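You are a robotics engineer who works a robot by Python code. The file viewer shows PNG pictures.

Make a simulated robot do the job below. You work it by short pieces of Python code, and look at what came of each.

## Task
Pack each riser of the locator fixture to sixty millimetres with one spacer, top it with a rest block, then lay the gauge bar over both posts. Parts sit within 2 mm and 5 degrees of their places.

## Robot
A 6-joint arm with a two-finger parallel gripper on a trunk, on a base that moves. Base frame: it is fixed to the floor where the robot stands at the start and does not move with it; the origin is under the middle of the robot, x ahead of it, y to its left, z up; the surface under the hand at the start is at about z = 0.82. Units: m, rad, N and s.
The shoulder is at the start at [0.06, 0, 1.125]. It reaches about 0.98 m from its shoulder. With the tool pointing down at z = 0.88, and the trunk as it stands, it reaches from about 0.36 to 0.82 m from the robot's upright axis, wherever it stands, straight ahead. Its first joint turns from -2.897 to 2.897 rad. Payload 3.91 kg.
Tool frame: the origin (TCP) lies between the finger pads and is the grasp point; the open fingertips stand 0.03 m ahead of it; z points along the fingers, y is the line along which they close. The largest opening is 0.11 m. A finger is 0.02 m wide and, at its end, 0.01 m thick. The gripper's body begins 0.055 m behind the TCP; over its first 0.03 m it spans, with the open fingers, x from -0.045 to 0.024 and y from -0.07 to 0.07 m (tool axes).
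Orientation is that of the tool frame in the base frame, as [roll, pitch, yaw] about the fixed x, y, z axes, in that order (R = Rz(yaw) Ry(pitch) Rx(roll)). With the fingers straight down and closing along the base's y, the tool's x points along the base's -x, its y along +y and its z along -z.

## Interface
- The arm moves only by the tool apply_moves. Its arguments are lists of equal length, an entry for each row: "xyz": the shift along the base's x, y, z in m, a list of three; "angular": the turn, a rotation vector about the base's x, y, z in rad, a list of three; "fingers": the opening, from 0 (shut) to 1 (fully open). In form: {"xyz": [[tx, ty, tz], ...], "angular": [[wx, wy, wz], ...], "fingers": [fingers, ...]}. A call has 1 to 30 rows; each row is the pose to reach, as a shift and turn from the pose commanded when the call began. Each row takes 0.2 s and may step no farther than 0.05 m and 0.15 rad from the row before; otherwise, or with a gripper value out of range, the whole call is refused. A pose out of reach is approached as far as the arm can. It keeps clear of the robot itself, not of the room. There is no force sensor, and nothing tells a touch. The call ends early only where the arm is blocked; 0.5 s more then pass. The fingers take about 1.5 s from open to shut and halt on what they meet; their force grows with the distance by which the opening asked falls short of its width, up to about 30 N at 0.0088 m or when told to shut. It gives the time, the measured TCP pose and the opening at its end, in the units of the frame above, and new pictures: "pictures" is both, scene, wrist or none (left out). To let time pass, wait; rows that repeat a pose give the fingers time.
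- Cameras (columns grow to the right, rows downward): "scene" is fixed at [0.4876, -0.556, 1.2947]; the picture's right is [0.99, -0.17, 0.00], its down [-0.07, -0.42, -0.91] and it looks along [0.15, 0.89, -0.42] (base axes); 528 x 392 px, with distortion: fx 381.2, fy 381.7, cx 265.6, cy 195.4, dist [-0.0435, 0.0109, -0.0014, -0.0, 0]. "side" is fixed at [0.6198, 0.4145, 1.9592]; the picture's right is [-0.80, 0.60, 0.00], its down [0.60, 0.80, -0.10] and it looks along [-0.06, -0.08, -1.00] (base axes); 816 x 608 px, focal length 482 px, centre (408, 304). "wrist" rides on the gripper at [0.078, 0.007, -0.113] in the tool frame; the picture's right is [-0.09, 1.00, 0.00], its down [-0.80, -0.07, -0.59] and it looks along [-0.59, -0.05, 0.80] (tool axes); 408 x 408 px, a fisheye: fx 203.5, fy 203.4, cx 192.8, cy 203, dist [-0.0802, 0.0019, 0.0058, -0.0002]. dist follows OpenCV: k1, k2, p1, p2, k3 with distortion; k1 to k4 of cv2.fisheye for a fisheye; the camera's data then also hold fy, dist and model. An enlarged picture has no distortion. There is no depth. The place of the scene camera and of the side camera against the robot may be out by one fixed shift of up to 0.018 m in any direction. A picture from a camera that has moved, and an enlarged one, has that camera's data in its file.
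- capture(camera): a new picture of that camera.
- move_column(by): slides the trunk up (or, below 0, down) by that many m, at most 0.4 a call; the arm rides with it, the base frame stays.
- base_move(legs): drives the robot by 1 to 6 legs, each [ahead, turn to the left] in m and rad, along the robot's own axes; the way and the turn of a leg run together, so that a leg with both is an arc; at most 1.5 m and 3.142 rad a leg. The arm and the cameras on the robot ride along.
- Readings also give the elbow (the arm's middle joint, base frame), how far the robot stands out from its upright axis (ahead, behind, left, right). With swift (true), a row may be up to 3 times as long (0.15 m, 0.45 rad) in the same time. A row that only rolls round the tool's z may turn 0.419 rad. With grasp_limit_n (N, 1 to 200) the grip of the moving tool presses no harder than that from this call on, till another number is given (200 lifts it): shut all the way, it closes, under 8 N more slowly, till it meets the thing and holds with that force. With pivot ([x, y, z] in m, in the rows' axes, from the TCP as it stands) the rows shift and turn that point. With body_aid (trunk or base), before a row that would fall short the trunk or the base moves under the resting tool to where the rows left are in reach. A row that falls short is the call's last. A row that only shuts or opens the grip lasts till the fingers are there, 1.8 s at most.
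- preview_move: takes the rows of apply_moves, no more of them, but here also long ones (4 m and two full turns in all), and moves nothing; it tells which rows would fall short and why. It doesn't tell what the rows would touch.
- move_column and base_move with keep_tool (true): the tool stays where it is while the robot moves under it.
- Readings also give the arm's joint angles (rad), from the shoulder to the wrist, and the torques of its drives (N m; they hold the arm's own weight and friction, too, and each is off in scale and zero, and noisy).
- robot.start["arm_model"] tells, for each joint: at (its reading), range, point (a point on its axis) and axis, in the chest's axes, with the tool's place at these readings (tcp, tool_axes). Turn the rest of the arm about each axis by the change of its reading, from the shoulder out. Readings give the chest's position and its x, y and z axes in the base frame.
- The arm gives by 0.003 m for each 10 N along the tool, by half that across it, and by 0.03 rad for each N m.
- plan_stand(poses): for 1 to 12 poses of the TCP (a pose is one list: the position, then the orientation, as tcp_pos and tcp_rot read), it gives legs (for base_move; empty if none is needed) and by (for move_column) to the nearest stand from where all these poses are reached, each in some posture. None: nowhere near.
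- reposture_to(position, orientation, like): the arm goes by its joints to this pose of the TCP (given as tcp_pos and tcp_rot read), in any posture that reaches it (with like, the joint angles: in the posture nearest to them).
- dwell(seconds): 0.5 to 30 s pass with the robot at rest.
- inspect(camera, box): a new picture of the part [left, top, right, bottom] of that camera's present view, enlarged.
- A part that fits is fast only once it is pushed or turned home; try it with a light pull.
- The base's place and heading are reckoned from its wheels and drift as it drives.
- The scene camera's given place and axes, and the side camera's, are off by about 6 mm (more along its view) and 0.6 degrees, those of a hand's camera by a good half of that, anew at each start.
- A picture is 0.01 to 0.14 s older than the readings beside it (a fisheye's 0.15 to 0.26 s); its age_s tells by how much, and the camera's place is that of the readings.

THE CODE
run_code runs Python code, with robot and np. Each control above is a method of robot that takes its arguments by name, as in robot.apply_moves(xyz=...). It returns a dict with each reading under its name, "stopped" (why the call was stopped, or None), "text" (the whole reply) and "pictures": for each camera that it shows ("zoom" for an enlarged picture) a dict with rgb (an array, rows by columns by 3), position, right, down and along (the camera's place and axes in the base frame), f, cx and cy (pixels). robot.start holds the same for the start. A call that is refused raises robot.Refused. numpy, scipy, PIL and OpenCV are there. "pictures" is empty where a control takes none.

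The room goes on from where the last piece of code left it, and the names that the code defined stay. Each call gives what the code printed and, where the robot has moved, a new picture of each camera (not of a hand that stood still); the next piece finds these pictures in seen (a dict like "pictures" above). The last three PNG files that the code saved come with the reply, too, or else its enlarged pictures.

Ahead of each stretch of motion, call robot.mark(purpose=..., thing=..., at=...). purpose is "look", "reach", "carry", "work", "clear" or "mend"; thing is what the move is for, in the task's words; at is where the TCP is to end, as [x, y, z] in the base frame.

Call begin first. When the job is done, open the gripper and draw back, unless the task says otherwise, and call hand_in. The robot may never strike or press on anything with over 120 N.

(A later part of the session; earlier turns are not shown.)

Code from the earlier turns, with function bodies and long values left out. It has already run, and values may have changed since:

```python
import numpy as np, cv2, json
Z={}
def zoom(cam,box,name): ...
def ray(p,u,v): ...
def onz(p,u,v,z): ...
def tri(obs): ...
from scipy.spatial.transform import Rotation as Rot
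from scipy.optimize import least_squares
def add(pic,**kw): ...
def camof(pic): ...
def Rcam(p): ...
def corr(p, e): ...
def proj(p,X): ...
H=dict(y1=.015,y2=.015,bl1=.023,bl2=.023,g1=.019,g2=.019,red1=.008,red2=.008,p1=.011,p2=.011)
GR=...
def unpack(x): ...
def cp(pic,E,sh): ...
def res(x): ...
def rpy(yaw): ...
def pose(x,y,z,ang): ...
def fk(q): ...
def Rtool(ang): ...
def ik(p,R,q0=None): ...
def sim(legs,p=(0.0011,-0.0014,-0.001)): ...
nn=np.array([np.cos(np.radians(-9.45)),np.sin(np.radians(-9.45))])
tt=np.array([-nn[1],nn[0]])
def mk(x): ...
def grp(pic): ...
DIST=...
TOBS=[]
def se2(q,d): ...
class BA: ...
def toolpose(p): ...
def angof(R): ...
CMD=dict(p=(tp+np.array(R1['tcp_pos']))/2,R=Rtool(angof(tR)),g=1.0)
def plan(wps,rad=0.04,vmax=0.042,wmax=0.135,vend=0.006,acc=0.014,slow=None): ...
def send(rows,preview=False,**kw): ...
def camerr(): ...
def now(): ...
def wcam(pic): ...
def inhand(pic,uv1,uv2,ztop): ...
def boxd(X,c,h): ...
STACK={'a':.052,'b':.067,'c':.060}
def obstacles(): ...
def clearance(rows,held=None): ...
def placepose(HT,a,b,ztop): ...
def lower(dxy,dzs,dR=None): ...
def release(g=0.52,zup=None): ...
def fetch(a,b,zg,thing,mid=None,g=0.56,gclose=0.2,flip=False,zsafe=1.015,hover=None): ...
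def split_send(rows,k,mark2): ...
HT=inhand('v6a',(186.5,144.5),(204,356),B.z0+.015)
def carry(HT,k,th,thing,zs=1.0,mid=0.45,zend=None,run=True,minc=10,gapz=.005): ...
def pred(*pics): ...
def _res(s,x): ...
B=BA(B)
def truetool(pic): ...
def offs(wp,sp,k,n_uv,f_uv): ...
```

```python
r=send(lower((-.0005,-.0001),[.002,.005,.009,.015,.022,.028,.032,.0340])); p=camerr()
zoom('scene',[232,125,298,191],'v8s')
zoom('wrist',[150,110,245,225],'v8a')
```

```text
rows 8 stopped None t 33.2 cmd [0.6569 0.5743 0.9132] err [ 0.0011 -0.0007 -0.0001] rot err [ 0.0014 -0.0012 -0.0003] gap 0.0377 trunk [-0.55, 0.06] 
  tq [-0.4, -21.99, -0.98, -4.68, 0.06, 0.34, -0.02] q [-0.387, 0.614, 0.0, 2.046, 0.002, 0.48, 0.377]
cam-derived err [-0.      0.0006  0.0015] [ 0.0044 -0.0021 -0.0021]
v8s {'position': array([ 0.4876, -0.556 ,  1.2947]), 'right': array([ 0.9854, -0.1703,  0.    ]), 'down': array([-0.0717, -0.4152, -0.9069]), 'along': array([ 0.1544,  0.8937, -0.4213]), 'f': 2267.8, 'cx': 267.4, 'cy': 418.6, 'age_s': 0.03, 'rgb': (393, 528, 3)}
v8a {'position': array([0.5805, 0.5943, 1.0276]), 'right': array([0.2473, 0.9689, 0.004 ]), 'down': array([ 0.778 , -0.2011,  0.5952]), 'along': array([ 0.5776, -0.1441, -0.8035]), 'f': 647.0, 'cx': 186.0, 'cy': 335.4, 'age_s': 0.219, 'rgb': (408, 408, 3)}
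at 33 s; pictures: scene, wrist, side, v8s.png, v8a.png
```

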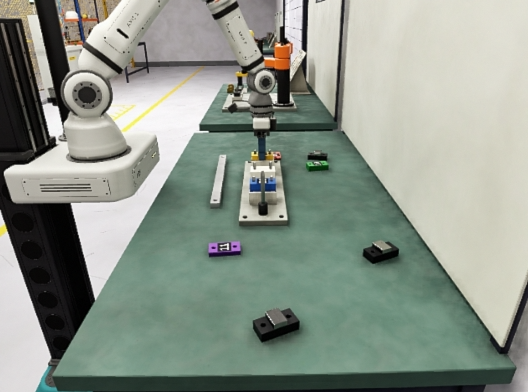

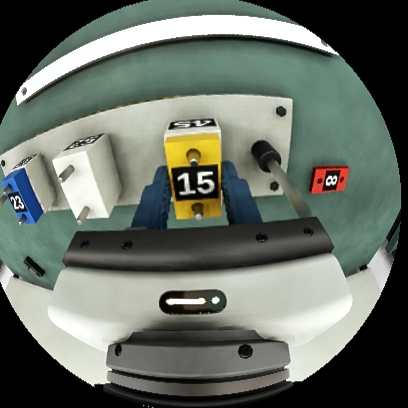

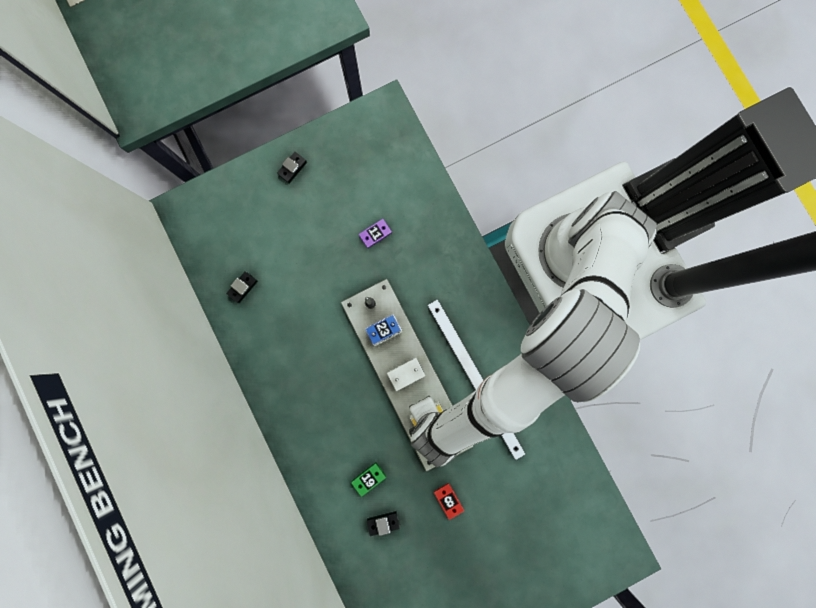

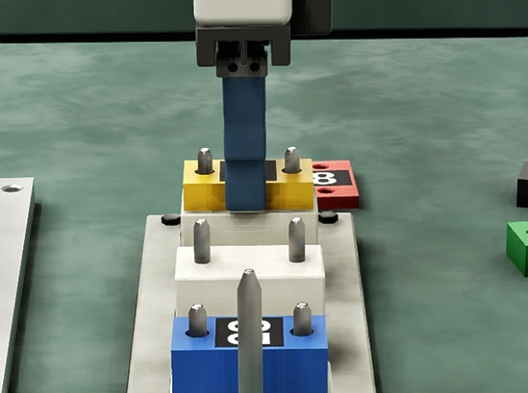

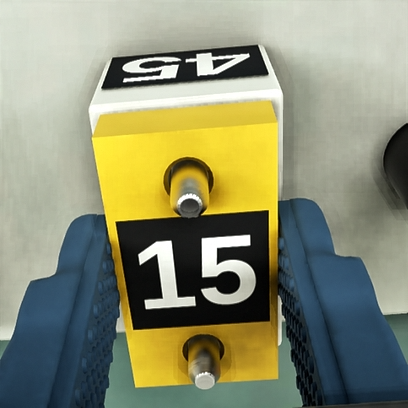

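```python
STACK['c']=.075
c,an,_=B.pair('red1','red2'); an-=180; p0=CMD['p'].copy(); g0=CMD['g']; CMD['g']=.52
rows=plan([(np.r_[p0[:2],1.015],CMD['R'],.52),(np.r_[p0[:2]*.35+c[:2]*.65,1.01],Rtool(-9.5+(an+9.5)*.7),.56),(np.r_[c[:2],.95],Rtool(an),.56),(np.r_[c[:2],.8517],Rtool(an),.56)],rad=[.035,.05,.05],slow=(.008,.006))
CMD['g']=g0; rows=np.vstack([np.r_[p0,0,0,0,.52],rows])
cl=clearance(rows); print(len(rows),cl)
if cl[3:].min()>12:
    robot.mark(purpose='clear',thing='spacer 15',at=CMD['p'].tolist())
    r=split_send(rows,1,dict(purpose='reach',thing='spacer 8',at=[c[0],c[1],.8515])); p=camerr()
    zoom('wrist',[140,125,255,225],'v9a')
    zoom('scene',[250,125,316,191],'v9s')
```

```text
20 [ 0  6 10 21 24 27 28 31 31 25 22 21 26 42 64 64 61 61 61 61]
rows 1 stopped None t 33.9 cmd [0.6569 0.5743 0.9132] err [ 0.     -0.0004  0.0006] rot err [0.0017 0.0007 0.0007] gap 0.0569 trunk [-0.55, 0.06] 
  tq [0.72, -22.05, -1.09, -5.75, 0.09, -0.08, 0.01] q [-0.387, 0.614, 0.0, 2.047, 0.002, 0.478, 0.379]
rows 19 stopped None t 38.2 cmd [0.735  0.7526 0.8517] err [-0.0003  0.0002 -0.0006] rot err [ 0.0023  0.0023 -0.0042] gap 0.0608 trunk [-0.55, 0.06] 
  tq [-0.01, -29.38, -0.88, -6.45, -0.01, -0.19, 0.01] q [-0.649, 0.948, 0.0, 1.539, 0.005, 0.656, 2.178]
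cam-derived err [-0.0004  0.0007  0.0001] [ 0.0024  0.0007 -0.0044]
v9a {'position': array([0.7523, 0.8297, 0.965 ]), 'right': array([ 0.976 , -0.2177, -0.002 ]), 'down': array([-0.1742, -0.7863,  0.5927]), 'along': array([-0.1306, -0.5782, -0.8054]), 'f': 651.8, 'cx': 185.9, 'cy': 306.3, 'age_s': 0.197, 'rgb': (408, 408, 3)}
v9s {'position': array([ 0.4876, -0.556 ,  1.2947]), 'right': array([ 0.9854, -0.1703,  0.    ]), 'down': array([-0.0717, -0.4152, -0.9069]), 'along': array([ 0.1544,  0.8937, -0.4213]), 'f': 2267.8, 'cx': 160.1, 'cy': 418.6, 'age_s': 0.041, 'rgb': (393, 528, 3)}
at 38 s; pictures: scene, wrist, side, v9a.png, v9s.png
```

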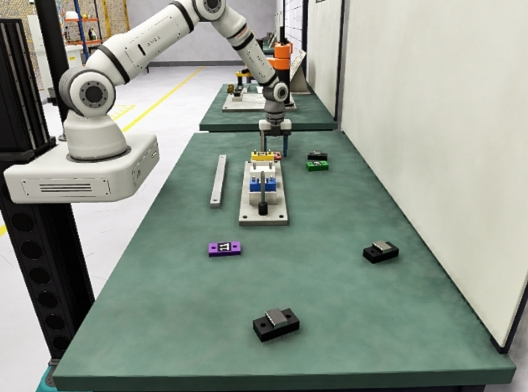

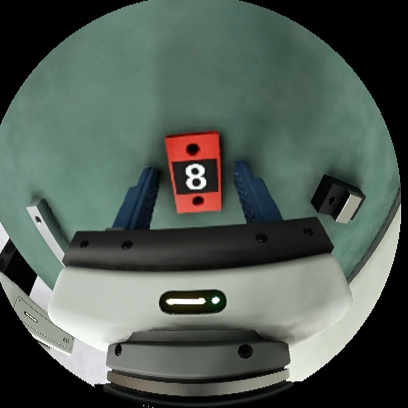

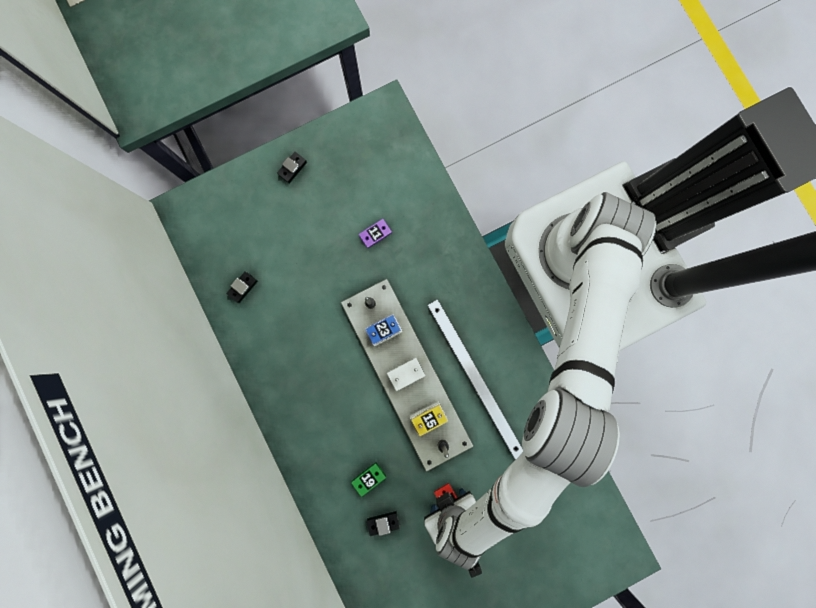

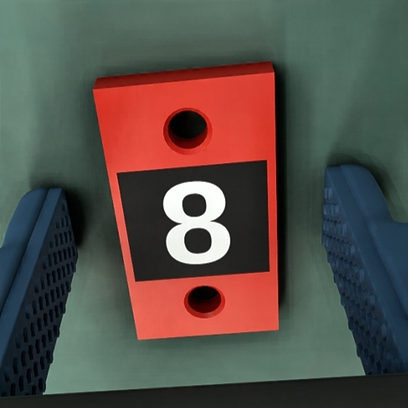

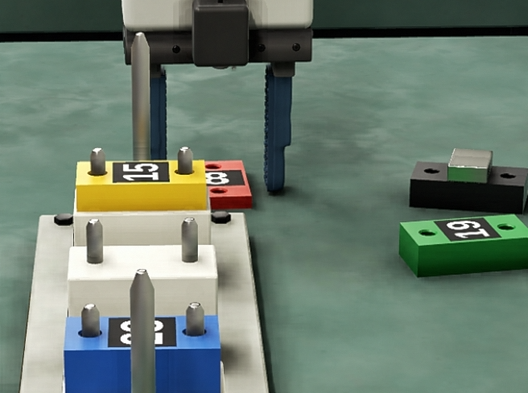

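```python
q=B.cam('v9s'); X=CMD['p']+CMD['R']@np.array([-.01,.035,.03]); o,d=ray(q,274,193.5); Xf=o+d*(X[1]-o[1])/d[1]
print('fingertip',Xf,X,'above bench',Xf[2]-B.z0)
if Xf[2]-B.z0<0.0038:
    r=send(np.array([np.r_[CMD['p'],0,0,0,.2]])); camerr()
    zoom('wrist',[150,125,245,220],'v10a')
    zoom('wrist',[305,170,370,235],'v10b')
```

```text
fingertip [0.769  0.7383 0.8192] [0.7685 0.7383 0.8217] above bench 0.00031590622152188885
rows 1 stopped None t 38.9 cmd [0.735  0.7526 0.8517] err [-0.0001  0.0003 -0.0008] rot err [ 0.0023  0.0023 -0.0042] gap 0.0373 trunk [-0.55, 0.06] 
  tq [0.47, -29.04, -1.11, -6.49, -0.05, -0.08, 0.08] q [-0.649, 0.948, 0.0, 1.538, 0.005, 0.656, 2.178]
cam-derived err [-0.0003  0.0008 -0.0001] [ 0.0024  0.0007 -0.0044]
v10a {'position': array([0.7524, 0.8298, 0.9648]), 'right': array([ 0.976 , -0.2177, -0.002 ]), 'down': array([-0.1742, -0.7863,  0.5927]), 'along': array([-0.1306, -0.5782, -0.8054]), 'f': 797.9, 'cx': 182.7, 'cy': 337.5, 'age_s': 0.216, 'rgb': (408, 408, 3)}
v10b {'position': array([0.7524, 0.8298, 0.9648]), 'right': array([ 0.976 , -0.2177, -0.002 ]), 'down': array([-0.1742, -0.7863,  0.5927]), 'along': array([-0.1306, -0.5782, -0.8054]), 'f': 554.0, 'cx': -351.8, 'cy': 206.0, 'age_s': 0.216, 'rgb': (408, 408, 3)}
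at 39 s; pictures: scene, wrist, side, v10a.png, v10b.png
```

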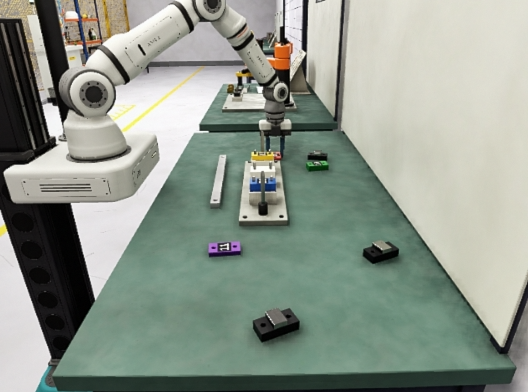

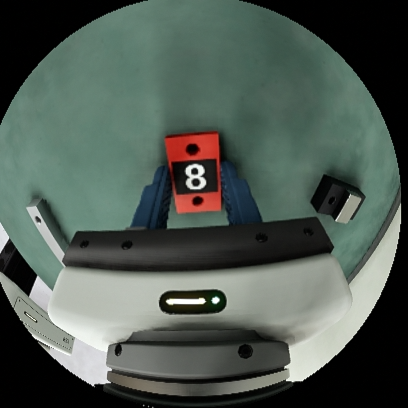

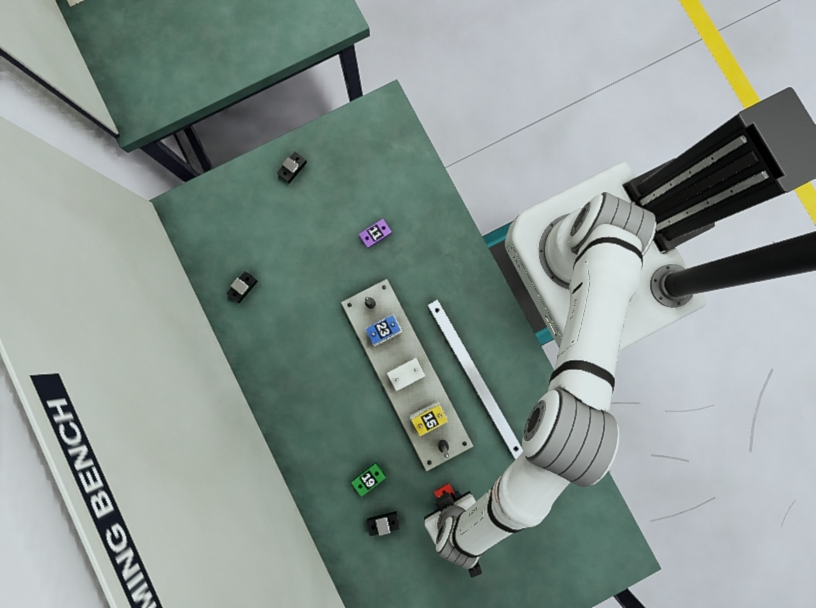

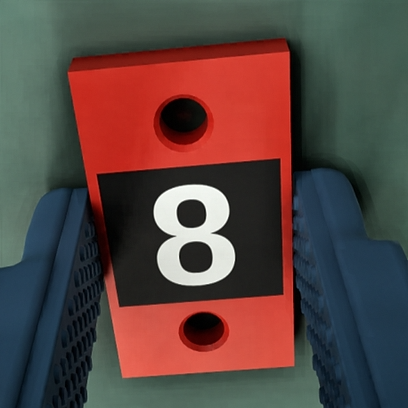

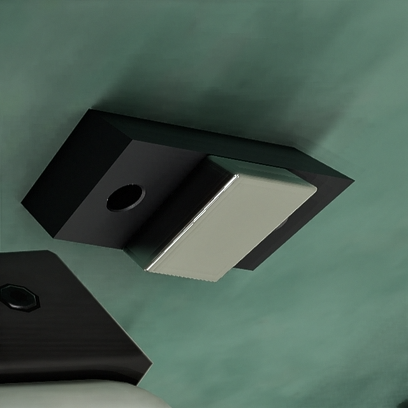

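```python
def inhand2(pic,uv1,uv2,L=.046):
    q=wcam(pic); z=0.83
    for i in range(4):
        l=np.linalg.norm(onz(q,*uv1,z)-onz(q,*uv2,z)); z=q['position'][2]-(q['position'][2]-z)*L/l
    return inhand(pic,uv1,uv2,z)
HTa=inhand('v10a',(183.5,123),(204,332),B.z0+.008)
HT=inhand2('v10a',(183.5,123),(204,332))
def carry(HT,k,th,thing,zs=1.0,mid=0.45,zend=None,run=True,minc=10,gapz=.005,lift=.06,hh=None):
    ph,Rh=placepose(HT,k+'_n',k+'_f',B.P[k+'_n'][2]+gapz+th); p0=CMD['p'].copy(); g=CMD['g']; a0=angof(CMD['R']); a1=angof(Rh)
    rows=plan([(p0+[0,0,lift],CMD['R'],g),(np.r_[p0[:2]*(1-mid)+ph[:2]*mid,zs],Rtool(a0+(a1-a0)*mid*1.1),g),(np.r_[ph[:2],zs],Rh,g),(ph,Rh,g)],rad=[.04,.06,.04],slow=(.010,.008))
    held=(HT.mean(0)+[0,0,th/2],[.035,.02,th/2])
    cl=clearance(rows,held); print(ph,a1,cl)
    if run and cl[:-4].min()>minc:
        robot.mark(purpose='carry',thing=thing,at=[ph[0],ph[1],zend])
        r=send(rows); camerr(); return r
    return rows
r=carry(HT,'b',.008,'spacer 8',zs=1.015,mid=.3,lift=.11,zend=.918,minc=15)
zoom('wrist',[150,105,245,220],'v11a')
zoom('scene',[232,132,298,198],'v11s')
zoom('wrist',[275,125,340,215],'v11b')
```

```text
holes world [array([0.7377, 0.7764, 0.8269]), array([0.732 , 0.7303, 0.8269])] len 0.0464636419795592 
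 tool [array([ 0.0232, -0.    ,  0.0248]), array([-0.0233,  0.0003,  0.0247])] mid [-0.0001  0.0001  0.0247] yaw 0.36975418185582215
holes world [array([0.7379, 0.777 , 0.8283]), array([0.7321, 0.7313, 0.8283])] len 0.04599999999999987 
 tool [array([0.0237, 0.    , 0.0234]), array([-0.0223,  0.0003,  0.0233])] mid [0.0007 0.0002 0.0234] yaw 0.3697541818557636
[0.642  0.4655 0.944 ] -9.959615543783991 [61 61 62 67 45 33 23 24 26 28 33 55 73 69 44 20  9  1]
rows 18 stopped None t 42.9 cmd [0.642  0.4655 0.944 ] err [-0.0007 -0.      0.0002] rot err [ 0.0026 -0.0005 -0.0038] gap 0.0373 trunk [-0.55, 0.06] 
  tq [-0.02, -20.09, -0.88, -5.47, 0.11, -0.13, 0.04] q [-0.15, 0.51, 0.0, 2.129, 0.003, 0.503, 0.159]
cam-derived err [-0.0025 -0.0006  0.0009] [ 0.0023 -0.0013 -0.0031]
v11a {'position': array([0.5636, 0.4857, 1.0579]), 'right': array([0.2624, 0.965 , 0.0018]), 'down': array([ 0.7753, -0.2119,  0.595 ]), 'along': array([ 0.5746, -0.1548, -0.8037]), 'f': 638.1, 'cx': 186.1, 'cy': 352.7, 'age_s': 0.191, 'rgb': (408, 408, 3)}
v11s {'position': array([ 0.4876, -0.556 ,  1.2947]), 'right': array([ 0.9854, -0.1703,  0.    ]), 'down': array([-0.0717, -0.4152, -0.9069]), 'along': array([ 0.1544,  0.8937, -0.4213]), 'f': 2270.7, 'cx': 267.4, 'cy': 377.2, 'age_s': 0.034, 'rgb': (393, 528, 3)}
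v11b {'position': array([0.5636, 0.4857, 1.0579]), 'right': array([0.2624, 0.965 , 0.0018]), 'down': array([ 0.7753, -0.2119,  0.595 ]), 'along': array([ 0.5746, -0.1548, -0.8037]), 'f': 647.7, 'cx': -274.7, 'cy': 357.9, 'age_s': 0.191, 'rgb': (408, 408, 3)}
at 43 s; pictures: scene, wrist, side, v11a.png, v11s.png, v11b.png
```

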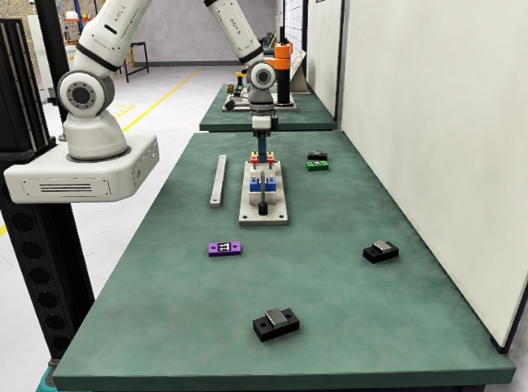

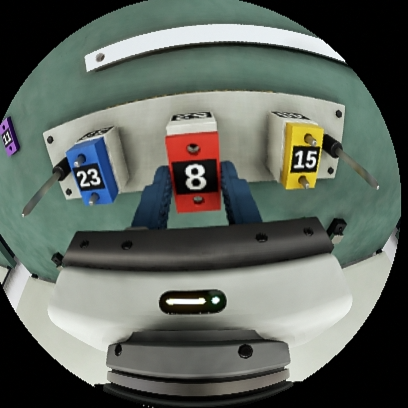

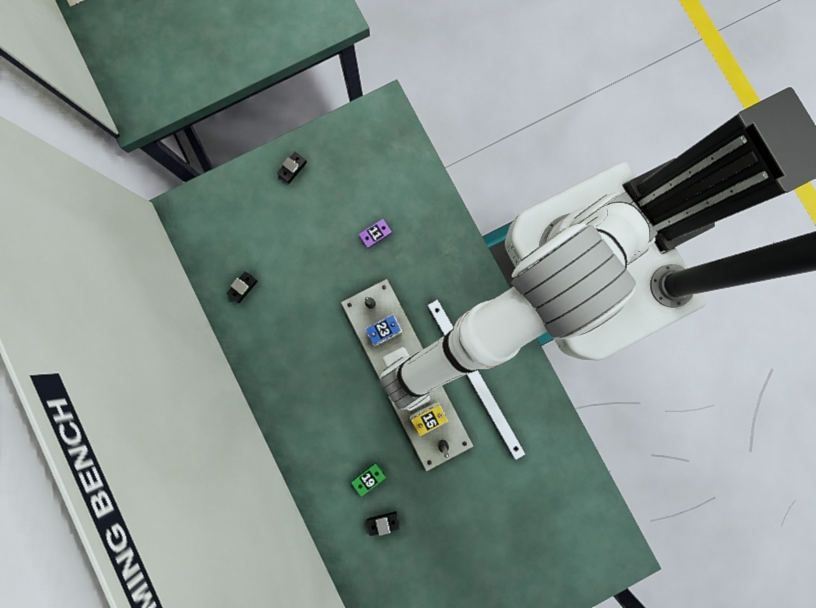

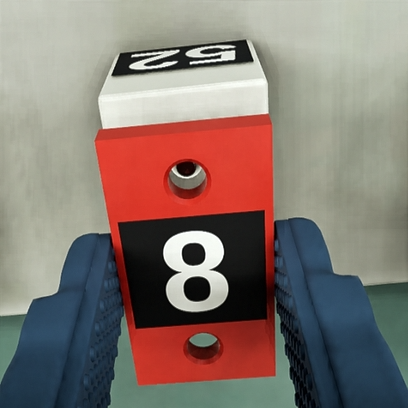

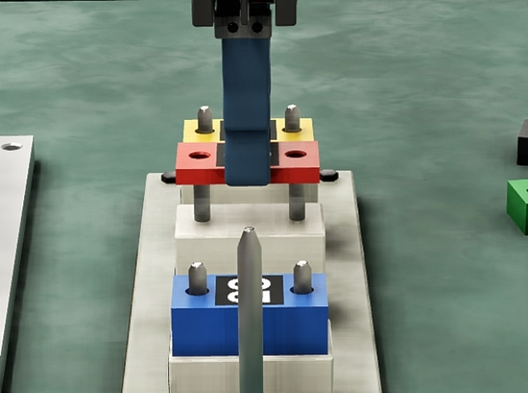

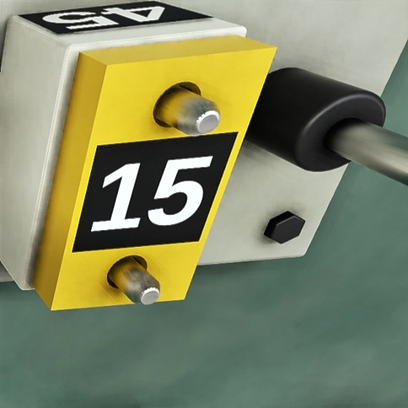

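```python
zoom('wrist',[60,155,125,215],'v11c')
pred('v11b','v11c')
```

```text
v11c {'position': array([0.5636, 0.4857, 1.0579]), 'right': array([0.2624, 0.965 , 0.0018]), 'down': array([ 0.7753, -0.2119,  0.595 ]), 'along': array([ 0.5746, -0.1548, -0.8037]), 'f': 849.1, 'cx': 704.8, 'cy': 300.3, 'age_s': 0.191, 'rgb': (408, 408, 3)}
v11b {'B3': [287.7, 228.8], 'c_f': [152.3, 296.6], 'c_n': [211.3, 123.5]}
v11c {'B1': [88.0, 248.9], 'a_f': [237.1, 305.6], 'a_n': [134.1, 111.5]}
at 43 s; pictures: v11c.png
```

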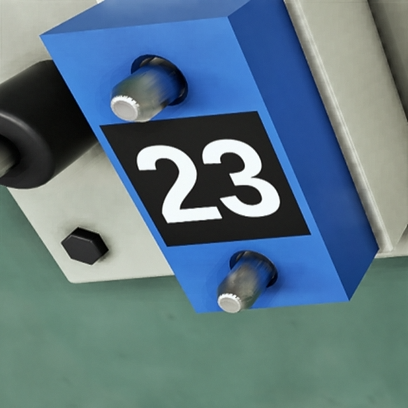

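```python
def pnp(obs):
    def f(g):
        r=[]
        for pic,n,u,v in obs: r+=list((proj(corr(Z[pic],B.E['wrist']+g),B.P[n])[0]-[u,v])/1.2)
        return np.r_[r,g[:3]/.002,g[3:]/.002]
    s=least_squares(f,np.zeros(6),x_scale=.001); print('pnp',s.x,'max resid px',np.abs(s.fun[:-6]).max()*1.2); return s.x
def align(obs,wp,sp,k,w_uv,s_uv):
    g=pnp(obs); q=corr(Z[wp],B.E['wrist']+g); z=0.92
    for i in range(4):
        l=np.linalg.norm(onz(q,*w_uv[0],z)-onz(q,*w_uv[1],z)); z=q['position'][2]-(q['position'][2]-z)*.046/l
    out=[]
    for nm,wu,su in zip((k+'_n',k+'_f'),w_uv,s_uv):
        X=onz(q,*wu,z); dw=X-B.P[nm]
        o,d=ray(B.cam(sp),*su); Y=o+d*(((X-o)[:2]@tt)/(d[:2]@tt)); dsn=Y-B.P[nm]
        print(nm,'wrist n,t,z',np.array([dw[:2]@nn,dw[:2]@tt,dw[2]]),'scene n,z',np.array([dsn[:2]@nn,dsn[2]]))
        out.append([(dw[:2]@nn+2*dsn[:2]@nn)/3,dw[:2]@tt,dsn[2]])
    o=np.mean(out,0); return o[0]*nn+o[1]*tt,o[2]
obs=[('v11b','c_n',208,122),('v11b','c_f',149.5,297),('v11b','B3',286,229),('v11c','a_n',124.5,108.5),('v11c','a_f',229.5,303.5),('v11c','B1',81,247)]
dxy,dz=align(obs,'v11a','v11s','b',((187,179),(203,348.5)),((200,155),(295,154))); print(dxy,dz)
if np.linalg.norm(dxy)<.002:
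    D=dz+.014+.0003
    r=send(lower(-dxy,[.002,.005,.009,.014,D*.72,D*.9,D])); p=camerr()
    zoom('scene',[232,132,298,198],'v12s')
    zoom('wrist',[150,105,245,220],'v12a')
```

```text
pnp [-0.      0.0007 -0.0015  0.0012  0.0002  0.0008] max resid px 0.7367290331686719
b_n wrist n,t,z [-0.0029  0.0004  0.0153] scene n,z [-0.0004  0.0116]
b_f wrist n,t,z [-0.0028  0.0002  0.0153] scene n,z [-0.0008  0.0116]
[-0.0013  0.0005] 0.011576744675014905
rows 7 stopped None t 44.7 cmd [0.6433 0.465  0.9182] err [-0.0018 -0.0002  0.0015] rot err [ 0.0009  0.0019 -0.0038] gap 0.0373 trunk [-0.55, 0.06] 
  tq [0.21, -17.97, -0.98, -4.78, -0.1, -0.15, 0.1] q [-0.152, 0.567, 0.0, 2.128, -0.002, 0.449, 0.162]
cam-derived err [-0.0022  0.0015  0.0024] [ 0.      0.0003 -0.0027]
v12s {'position': array([ 0.4876, -0.556 ,  1.2947]), 'right': array([ 0.9854, -0.1703,  0.    ]), 'down': array([-0.0717, -0.4152, -0.9069]), 'along': array([ 0.1544,  0.8937, -0.4213]), 'f': 2270.7, 'cx': 267.4, 'cy': 377.2, 'age_s': 0.038, 'rgb': (393, 528, 3)}
v12a {'position': array([0.5653, 0.4876, 1.0336]), 'right': array([ 0.262 ,  0.965 , -0.0009]), 'down': array([ 0.7763, -0.2102,  0.5943]), 'along': array([ 0.5734, -0.1563, -0.8043]), 'f': 638.1, 'cx': 186.1, 'cy': 352.7, 'age_s': 0.195, 'rgb': (408, 408, 3)}
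at 45 s; pictures: scene, wrist, side, v12s.png, v12a.png
```

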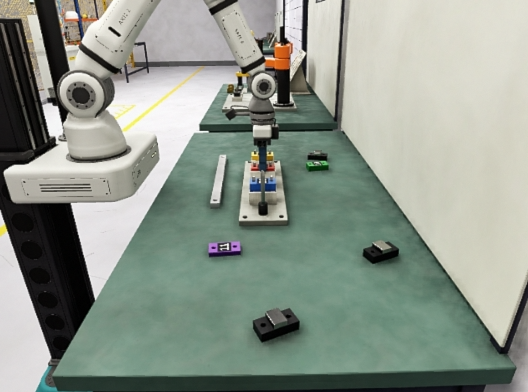

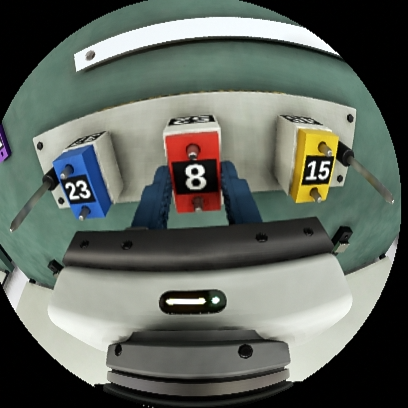

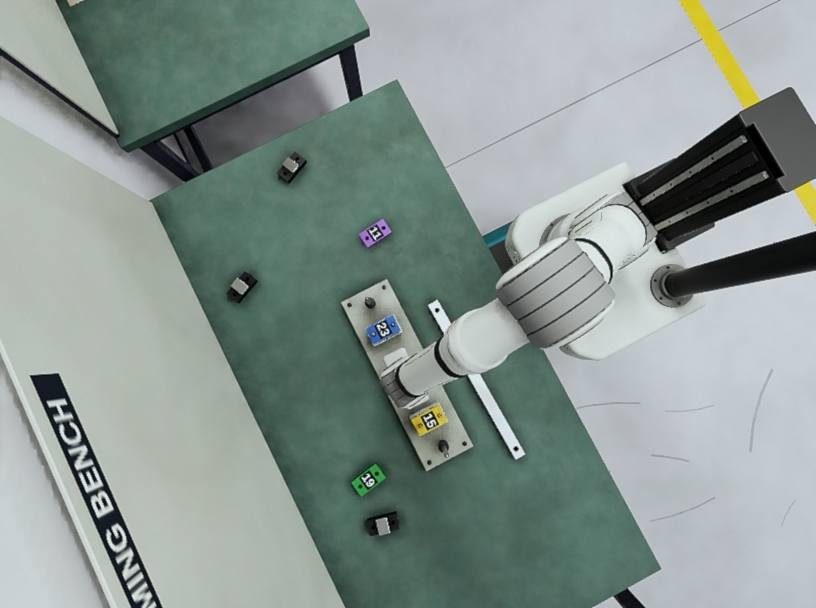

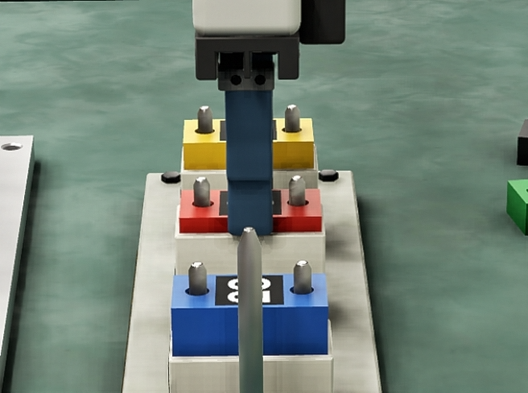

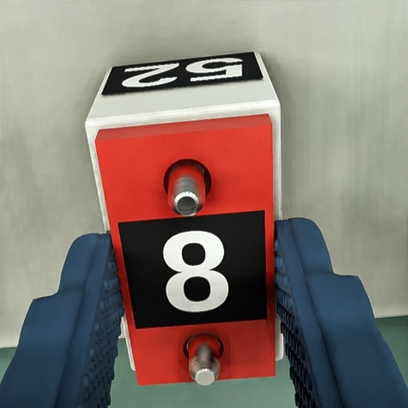

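```python
zoom('scene',[400,200,528,392],'pn')
q=B.cam('z1'); S2=dict(q); S2.update(f=482.,cx=408.,cy=304.)
for uv in[(152,200),(250,410),(343,605)]:
    X=onz(S2,*uv,.82); print(X,X[:2]@nn,X[:2]@tt)
print('r2 n',B.pair('r2a','r2b')[0][:2]@nn,'r3 n',B.pair('r3a','r3b')[0][:2]@nn)
STACK['b']=.075
def fetch2(a,b,zg,zs=.99,mid=.5,g=.56,close=True,zapp=.935):
    c,an,_=B.pair(a,b); p0=CMD['p'].copy(); g0=CMD['g']; CMD['g']=.52; a0=angof(CMD['R'])
    rows=plan([(np.r_[p0[:2],zs],CMD['R'],.52),(np.r_[p0[:2]*(1-mid)+c[:2]*mid,zs],Rtool(a0+(an-a0)*mid),g),(np.r_[c[:2],zapp],Rtool(an),g),(np.r_[c[:2],zg],Rtool(an),g)],rad=[.035,.06,.045],slow=(.008,.008))
    CMD['g']=g0; rows=np.vstack([np.r_[p0,0,0,0,.52],rows])
    if close: rows=np.vstack([rows,rows[-1]]); rows[-1,6]=.2
    return rows,[c[0],c[1],zg]
rows,at=fetch2('r3a','r3b',.854)
cl=clearance(rows); print(len(rows),cl); pv=send(rows,preview=True); print(pv)
if cl[3:].min()>12 and 'every row' in pv:
    robot.mark(purpose='clear',thing='spacer 8',at=CMD['p'].tolist())
    r=split_send(rows,1,dict(purpose='reach',thing='rest block',at=at)); p=camerr()
    zoom('wrist',[150,125,245,225],'v13a')
    zoom('scene',[280,120,346,186],'v13s')
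```

```text
pn {'position': array([ 0.4876, -0.556 ,  1.2947]), 'right': array([ 0.9854, -0.1703,  0.    ]), 'down': array([-0.0717, -0.4152, -0.9069]), 'along': array([ 0.1544,  0.8937, -0.4213]), 'f': 756.6, 'cx': -18.2, 'cy': -9.4, 'age_s': 0.038, 'rgb': (393, 528, 3)}
[ 0.8843 -0.2298  0.82  ] 0.9100682781719878 -0.08146932366597519
[0.9801 0.318  0.82  ] 0.9145702714819617 0.4746118255582842
[1.0586 0.7904 0.82  ] 0.9144885964475662 0.9534952000193714
r2 n 0.8060529034299302 r3 n 0.7543118298563364
17 [  0   6  14  33  46  49  57  70  78  92 111 122 128 122 120 120 120]
every row is in reach
rows 1 stopped None t 45.5 cmd [0.6433 0.465  0.9182] err [-0.0009  0.0002  0.0007] rot err [-0.0012  0.0022 -0.0038] gap 0.0577 trunk [-0.55, 0.06] 
  tq [0.38, -20.79, -0.49, -4.64, 0.13, -0.1, -0.02] q [-0.152, 0.569, 0.0, 2.126, -0.002, 0.447, 0.164]
rows 16 stopped None t 49.8 cmd [0.8815 0.7019 0.854 ] err [-0.0016 -0.0008 -0.002 ] rot err [-0.0003  0.0034  0.0004] gap 0.0339 trunk [-0.55, 0.06] 
  tq [-0.83, -32.99, -0.7, -7.5, 0.04, 0.07, 0.0] q [-0.492, 1.208, 0.0, 0.944, 0.002, 0.991, 0.721]
cam-derived err [-0.0015  0.0009 -0.0003] [0.0035 0.0037 0.0017]
v13a {'position': array([0.811 , 0.7394, 0.9671]), 'right': array([0.4652, 0.8852, 0.0005]), 'down': array([ 0.7142, -0.3757,  0.5906]), 'along': array([ 0.523 , -0.2743, -0.807 ]), 'f': 764.8, 'cx': 183.5, 'cy': 322.2, 'age_s': 0.206, 'rgb': (408, 408, 3)}
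v13s {'position': array([ 0.4876, -0.556 ,  1.2947]), 'right': array([ 0.9854, -0.1703,  0.    ]), 'down': array([-0.0717, -0.4152, -0.9069]), 'along': array([ 0.1544,  0.8937, -0.4213]), 'f': 2264.9, 'cx': -18.4, 'cy': 448.5, 'age_s': 0.05, 'rgb': (393, 528, 3)}
at 50 s; pictures: scene, wrist, side, pn.png, v13a.png, v13s.png
```

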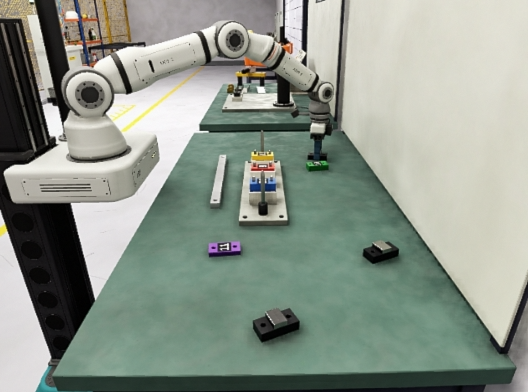

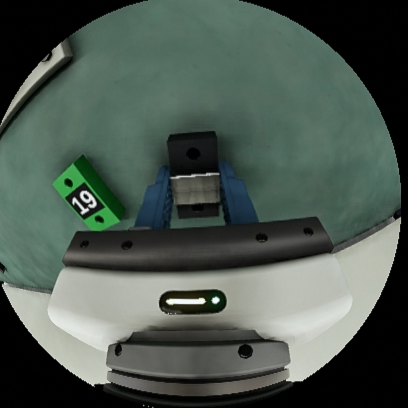

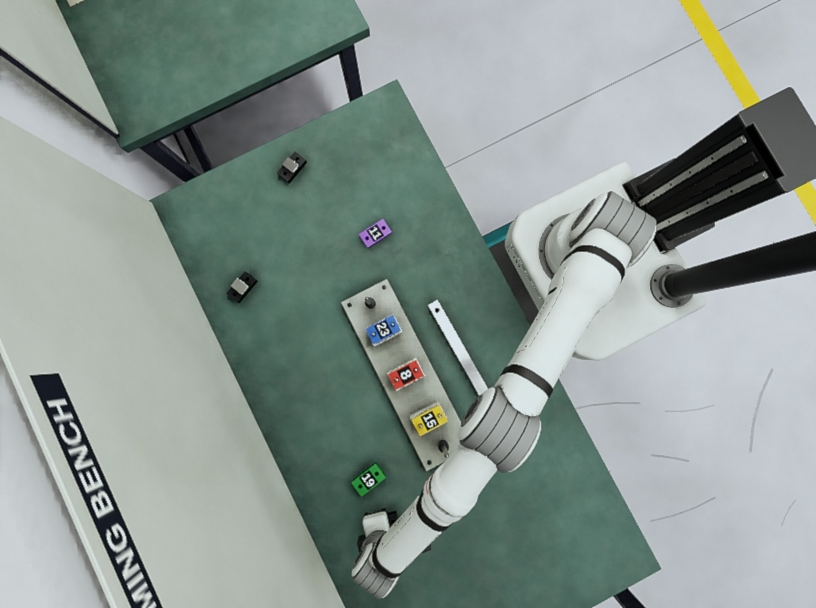

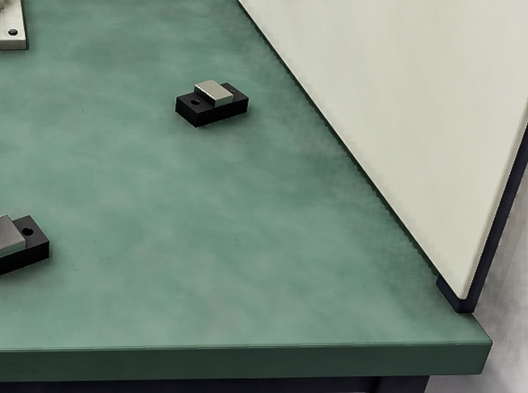

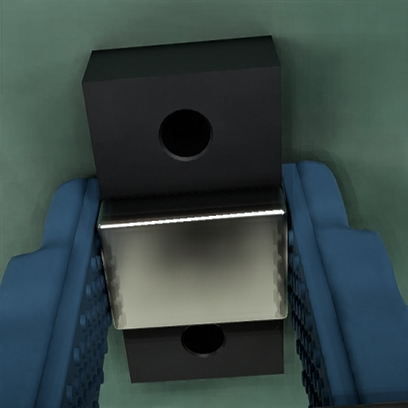

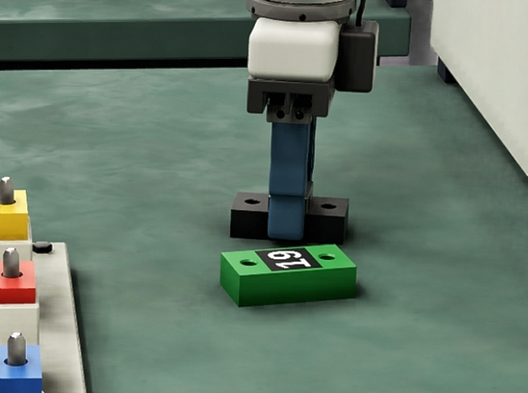

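```python
HTa=inhand('v13a',(186,135),(203,339),B.z0+.018)
HT=inhand2('v13a',(186,135),(203,339))
inhand('v13a',(181.5,73.5),(207.5,377.5),B.z0+.018)
HT=(HT+HTa)/2
r=carry(HT,'c',.018,'rest block',zs=1.005,mid=.45,lift=.07,zend=.929,minc=15)
zoom('wrist',[150,105,245,220],'v14a')
zoom('scene',[232,118,298,184],'v14s')
zoom('wrist',[240,95,305,200],'v14b')
```

```text
holes world [array([0.859 , 0.7119, 0.8369]), array([0.9014, 0.6938, 0.8369])] len 0.0461248025616171 
 tool [array([0.0228, 0.0003, 0.0169]), array([-0.0233, -0.0001,  0.0167])] mid [-0.0003  0.0001  0.0168] yaw -0.42600183074434506
holes world [array([0.8589, 0.712 , 0.8372]), array([0.9012, 0.6939, 0.8372])] len 0.04600000000000002 
 tool [array([0.023 , 0.0003, 0.0166]), array([-0.023 , -0.0001,  0.0164])] mid [-0.      0.0001  0.0165] yaw -0.4260018307443362
holes world [array([0.8489, 0.7163, 0.8369]), array([0.9115, 0.6898, 0.8369])] len 0.06802845873684583 
 tool [array([0.0339, 0.0005, 0.017 ]), array([-0.0342,  0.0001,  0.0167])] mid [-0.0002  0.0003  0.0168] yaw -0.27384184127457334
[0.6591 0.574  0.9474] -9.147287065810008 [120 121 126 125 105  74  48  24  21  26  19   8   1]
rows 13 stopped None t 52.8 cmd [0.6591 0.574  0.9474] err [ 0.0013 -0.0007 -0.0016] rot err [-0.0036  0.0067 -0.0069] gap 0.0339 trunk [-0.55, 0.06] 
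  tq [0.97, -23.32, -0.83, -6.83, 0.12, 0.03, -0.01] q [-0.386, 0.552, 0.0, 2.032, 0.0, 0.564, 0.384]
cam-derived err [ 0.001   0.0008 -0.0001] [-0.0018  0.0047 -0.004 ]
v14a {'position': array([0.5845, 0.595 , 1.0606]), 'right': array([ 0.2495,  0.9684, -0.0037]), 'down': array([ 0.7816, -0.1991,  0.5911]), 'along': array([ 0.5717, -0.1504, -0.8065]), 'f': 638.1, 'cx': 186.1, 'cy': 352.7, 'age_s': 0.213, 'rgb': (408, 408, 3)}
v14s {'position': array([ 0.4876, -0.556 ,  1.2947]), 'right': array([ 0.9854, -0.1703,  0.    ]), 'down': array([-0.0717, -0.4152, -0.9069]), 'along': array([ 0.1544,  0.8937, -0.4213]), 'f': 2267.8, 'cx': 267.4, 'cy': 460.5, 'age_s': 0.023, 'rgb': (393, 528, 3)}
v14b {'position': array([0.5845, 0.595 , 1.0606]), 'right': array([ 0.2495,  0.9684, -0.0037]), 'down': array([ 0.7816, -0.1991,  0.5911]), 'along': array([ 0.5717, -0.1504, -0.8065]), 'f': 577.6, 'cx': -81.3, 'cy': 416.7, 'age_s': 0.213, 'rgb': (408, 408, 3)}
at 53 s; pictures: scene, wrist, side, v14a.png, v14s.png, v14b.png
```

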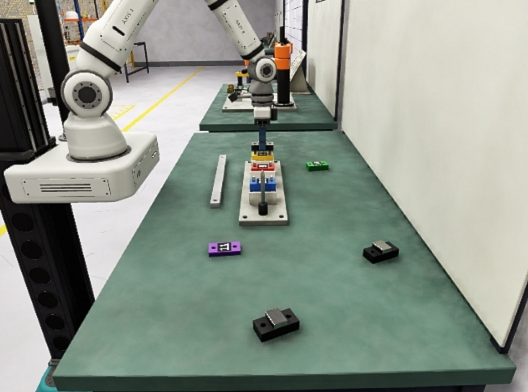

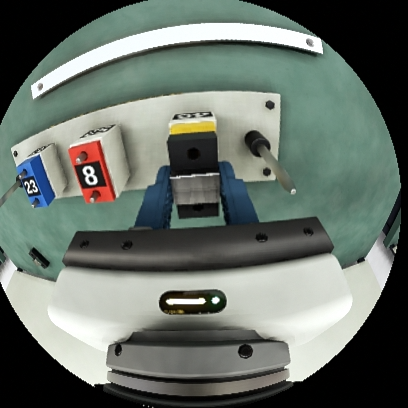

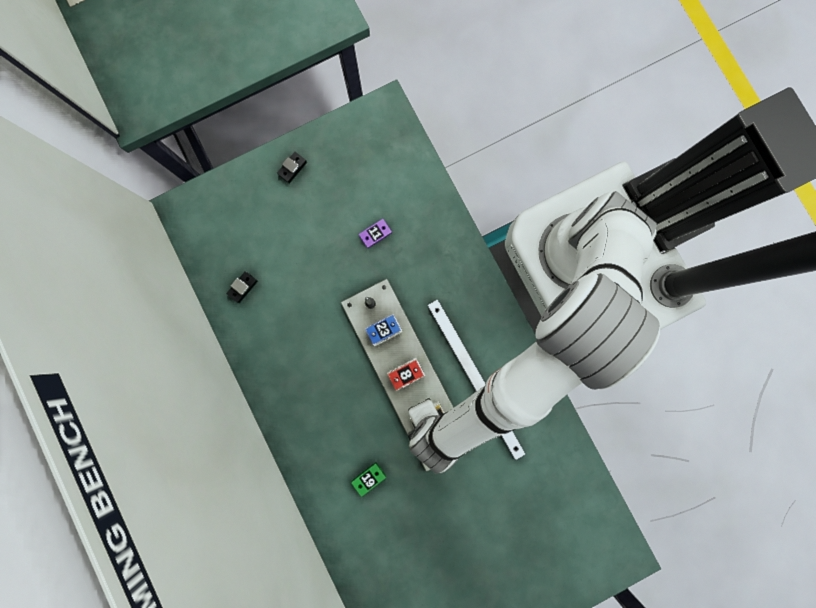

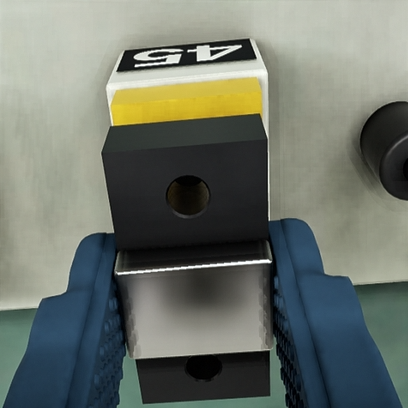

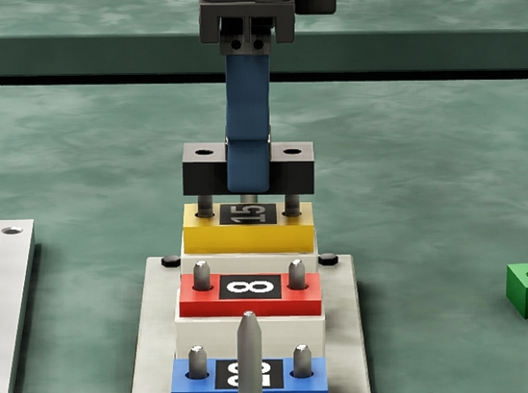

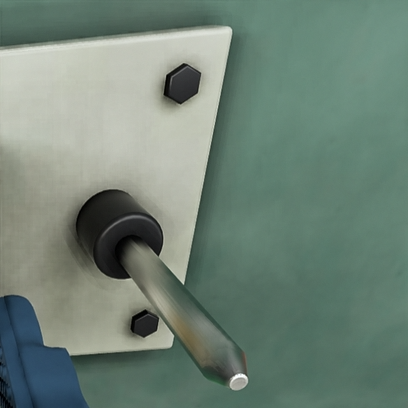

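```python
zoom('wrist',[65,140,125,205],'v14c')
pred('v14b','v14c')
```

```text
v14c {'position': array([0.5845, 0.595 , 1.0606]), 'right': array([ 0.2495,  0.9684, -0.0037]), 'down': array([ 0.7816, -0.1991,  0.5911]), 'along': array([ 0.5717, -0.1504, -0.8065]), 'f': 898.0, 'cx': 721.3, 'cy': 376.2, 'age_s': 0.213, 'rgb': (408, 408, 3)}
v14b {'B3': [143.0, 323.1], 'B4': [181.3, 81.0], 'P2': [235.8, 380.7], 'red1': [312.1, 300.8]}
v14c {'b_f': [216.8, 360.7], 'b_n': [110.7, 152.6]}
at 53 s; pictures: v14c.png
```

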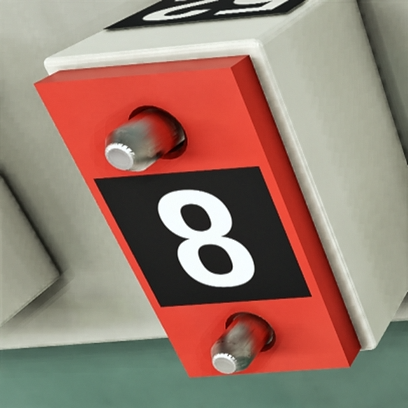

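```python
obs=[('v14b','B4',183.5,83),('v14b','B3',146,324),('v14b','P2',238.5,382),('v14c','b_n',119.5,157),('v14c','b_f',224,363.5)]
dxy,dz=align(obs,'v14a','v14s','c',((188,197),(203.5,367)),((204,152),(292,151.5))); print(dxy,dz)
def seat(dxy,dz,th,scene_box,name):
    D=dz+.014-th+.0003
    r=send(lower(-dxy,[.002,.005,.009,D*.72,D*.9,D])); camerr()
    zoom('scene',scene_box,name+'s'); zoom('wrist',[150,105,245,220],name+'a'); return r
if np.linalg.norm(dxy)<.002: r=seat(dxy,dz,.018,[232,118,298,184],'v15')
```

```text
pnp [ 0.0001 -0.001   0.001  -0.0009 -0.0004 -0.0007] max resid px 0.9219047165488519
c_n wrist n,t,z [-0.0001  0.      0.0234] scene n,z [0.0002 0.0211]
c_f wrist n,t,z [-0.0001  0.0001  0.0234] scene n,z [0.0002 0.0208]
[0.0001 0.    ] 0.02092224700370765
rows 6 stopped None t 54.3 cmd [0.659  0.5739 0.9302] err [ 0.0007 -0.0011  0.0003] rot err [ 0.0001  0.004  -0.0029] gap 0.0339 trunk [-0.55, 0.06] 
  tq [1.39, -23.21, -0.65, -5.56, -0.07, 0.47, 0.04] q [-0.386, 0.583, 0.0, 2.039, 0.002, 0.522, 0.379]
cam-derived err [-0.0007  0.0008  0.0005] [ 0.0012  0.0026 -0.0044]
v15s {'position': array([ 0.4876, -0.556 ,  1.2947]), 'right': array([ 0.9854, -0.1703,  0.    ]), 'down': array([-0.0717, -0.4152, -0.9069]), 'along': array([ 0.1544,  0.8937, -0.4213]), 'f': 2267.8, 'cx': 267.4, 'cy': 460.5, 'age_s': 0.026, 'rgb': (393, 528, 3)}
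v15a {'position': array([0.5825, 0.5947, 1.0439]), 'right': array([ 0.25  ,  0.9683, -0.0003]), 'down': array([ 0.7803, -0.2013,  0.5922]), 'along': array([ 0.5734, -0.1482, -0.8058]), 'f': 638.1, 'cx': 186.1, 'cy': 352.7, 'age_s': 0.216, 'rgb': (408, 408, 3)}
at 54 s; pictures: scene, wrist, side, v15s.png, v15a.png
```

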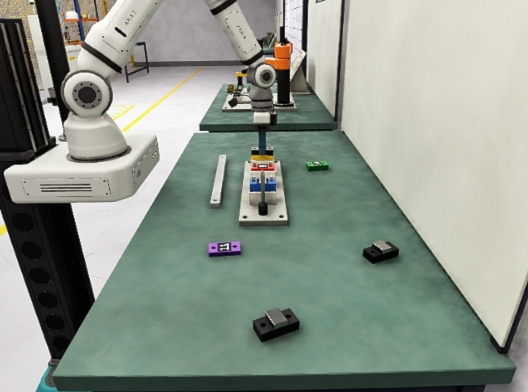

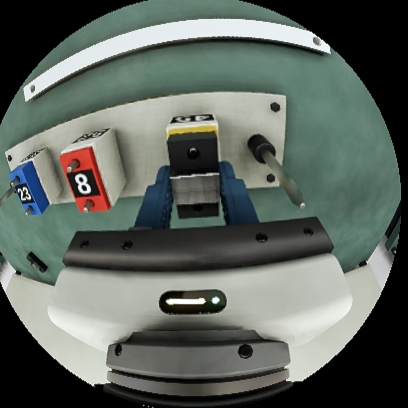

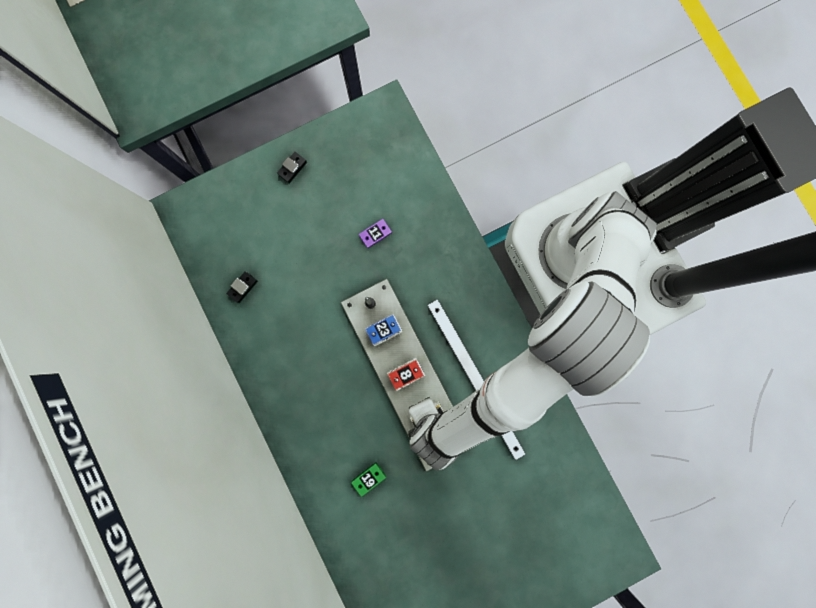

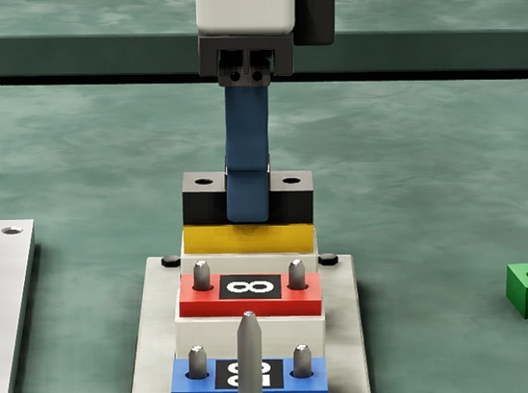

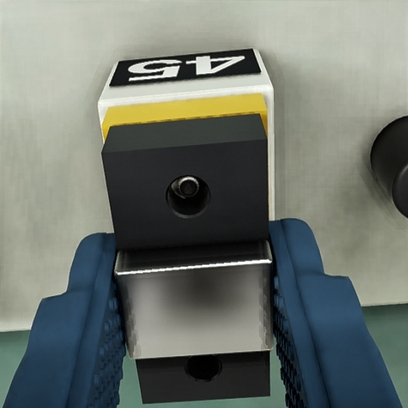

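```python
STACK['c']=.103
rows,at=fetch2('r2a','r2b',.8545,zs=1.0,mid=.45)
cl=clearance(rows); print(len(rows),cl); pv=send(rows,preview=True); print(pv)
if cl[4:].min()>12 and 'every row' in pv:
    robot.mark(purpose='clear',thing='rest block',at=CMD['p'].tolist())
    r=split_send(rows,1,dict(purpose='reach',thing='rest block',at=at)); p=camerr()
    zoom('wrist',[150,125,245,225],'v16a')
    zoom('scene',[345,215,411,281],'v16s')
```

```text
21 [  0   6   6  24  47  48  61  67  79  95  99 109 126 146 160 183 205 215
 216 216 216]
every row is in reach
rows 1 stopped None t 55.1 cmd [0.659  0.5739 0.9302] err [ 0.0003 -0.     -0.0004] rot err [ 0.0001  0.004  -0.0029] gap 0.0566 trunk [-0.55, 0.06] 
  tq [0.22, -20.91, -0.79, -5.85, -0.01, -0.06, 0.08] q [-0.386, 0.583, 0.0, 2.039, 0.002, 0.522, 0.38]
rows 20 stopped None t 59.9 cmd [0.8298 0.0758 0.8545] err [-0.0003  0.0001  0.001 ] rot err [-0.004   0.0051  0.0008] gap 0.034 trunk [-0.55, 0.06] 
  tq [1.08, -34.1, -1.11, -8.51, -0.03, -0.13, -0.03] q [0.394, 1.302, 0.0, 0.738, -0.007, 1.101, -0.815]
cam-derived err [-0.0004  0.0002  0.001 ] [-0.0049  0.0051  0.0016]
v16a {'position': array([0.7523, 0.0638, 0.969 ]), 'right': array([-0.1681,  0.9858, -0.0048]), 'down': array([0.7956, 0.1385, 0.5898]), 'along': array([ 0.582 ,  0.0953, -0.8076]), 'f': 764.8, 'cx': 183.5, 'cy': 322.2, 'age_s': 0.195, 'rgb': (408, 408, 3)}
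v16s {'position': array([ 0.4876, -0.556 ,  1.2947]), 'right': array([ 0.9854, -0.1703,  0.    ]), 'down': array([-0.0717, -0.4152, -0.9069]), 'along': array([ 0.1544,  0.8937, -0.4213]), 'f': 2245.0, 'cx': -402.4, 'cy': -115.7, 'age_s': 0.039, 'rgb': (393, 528, 3)}
at 60 s; pictures: scene, wrist, side, v16a.png, v16s.png
```

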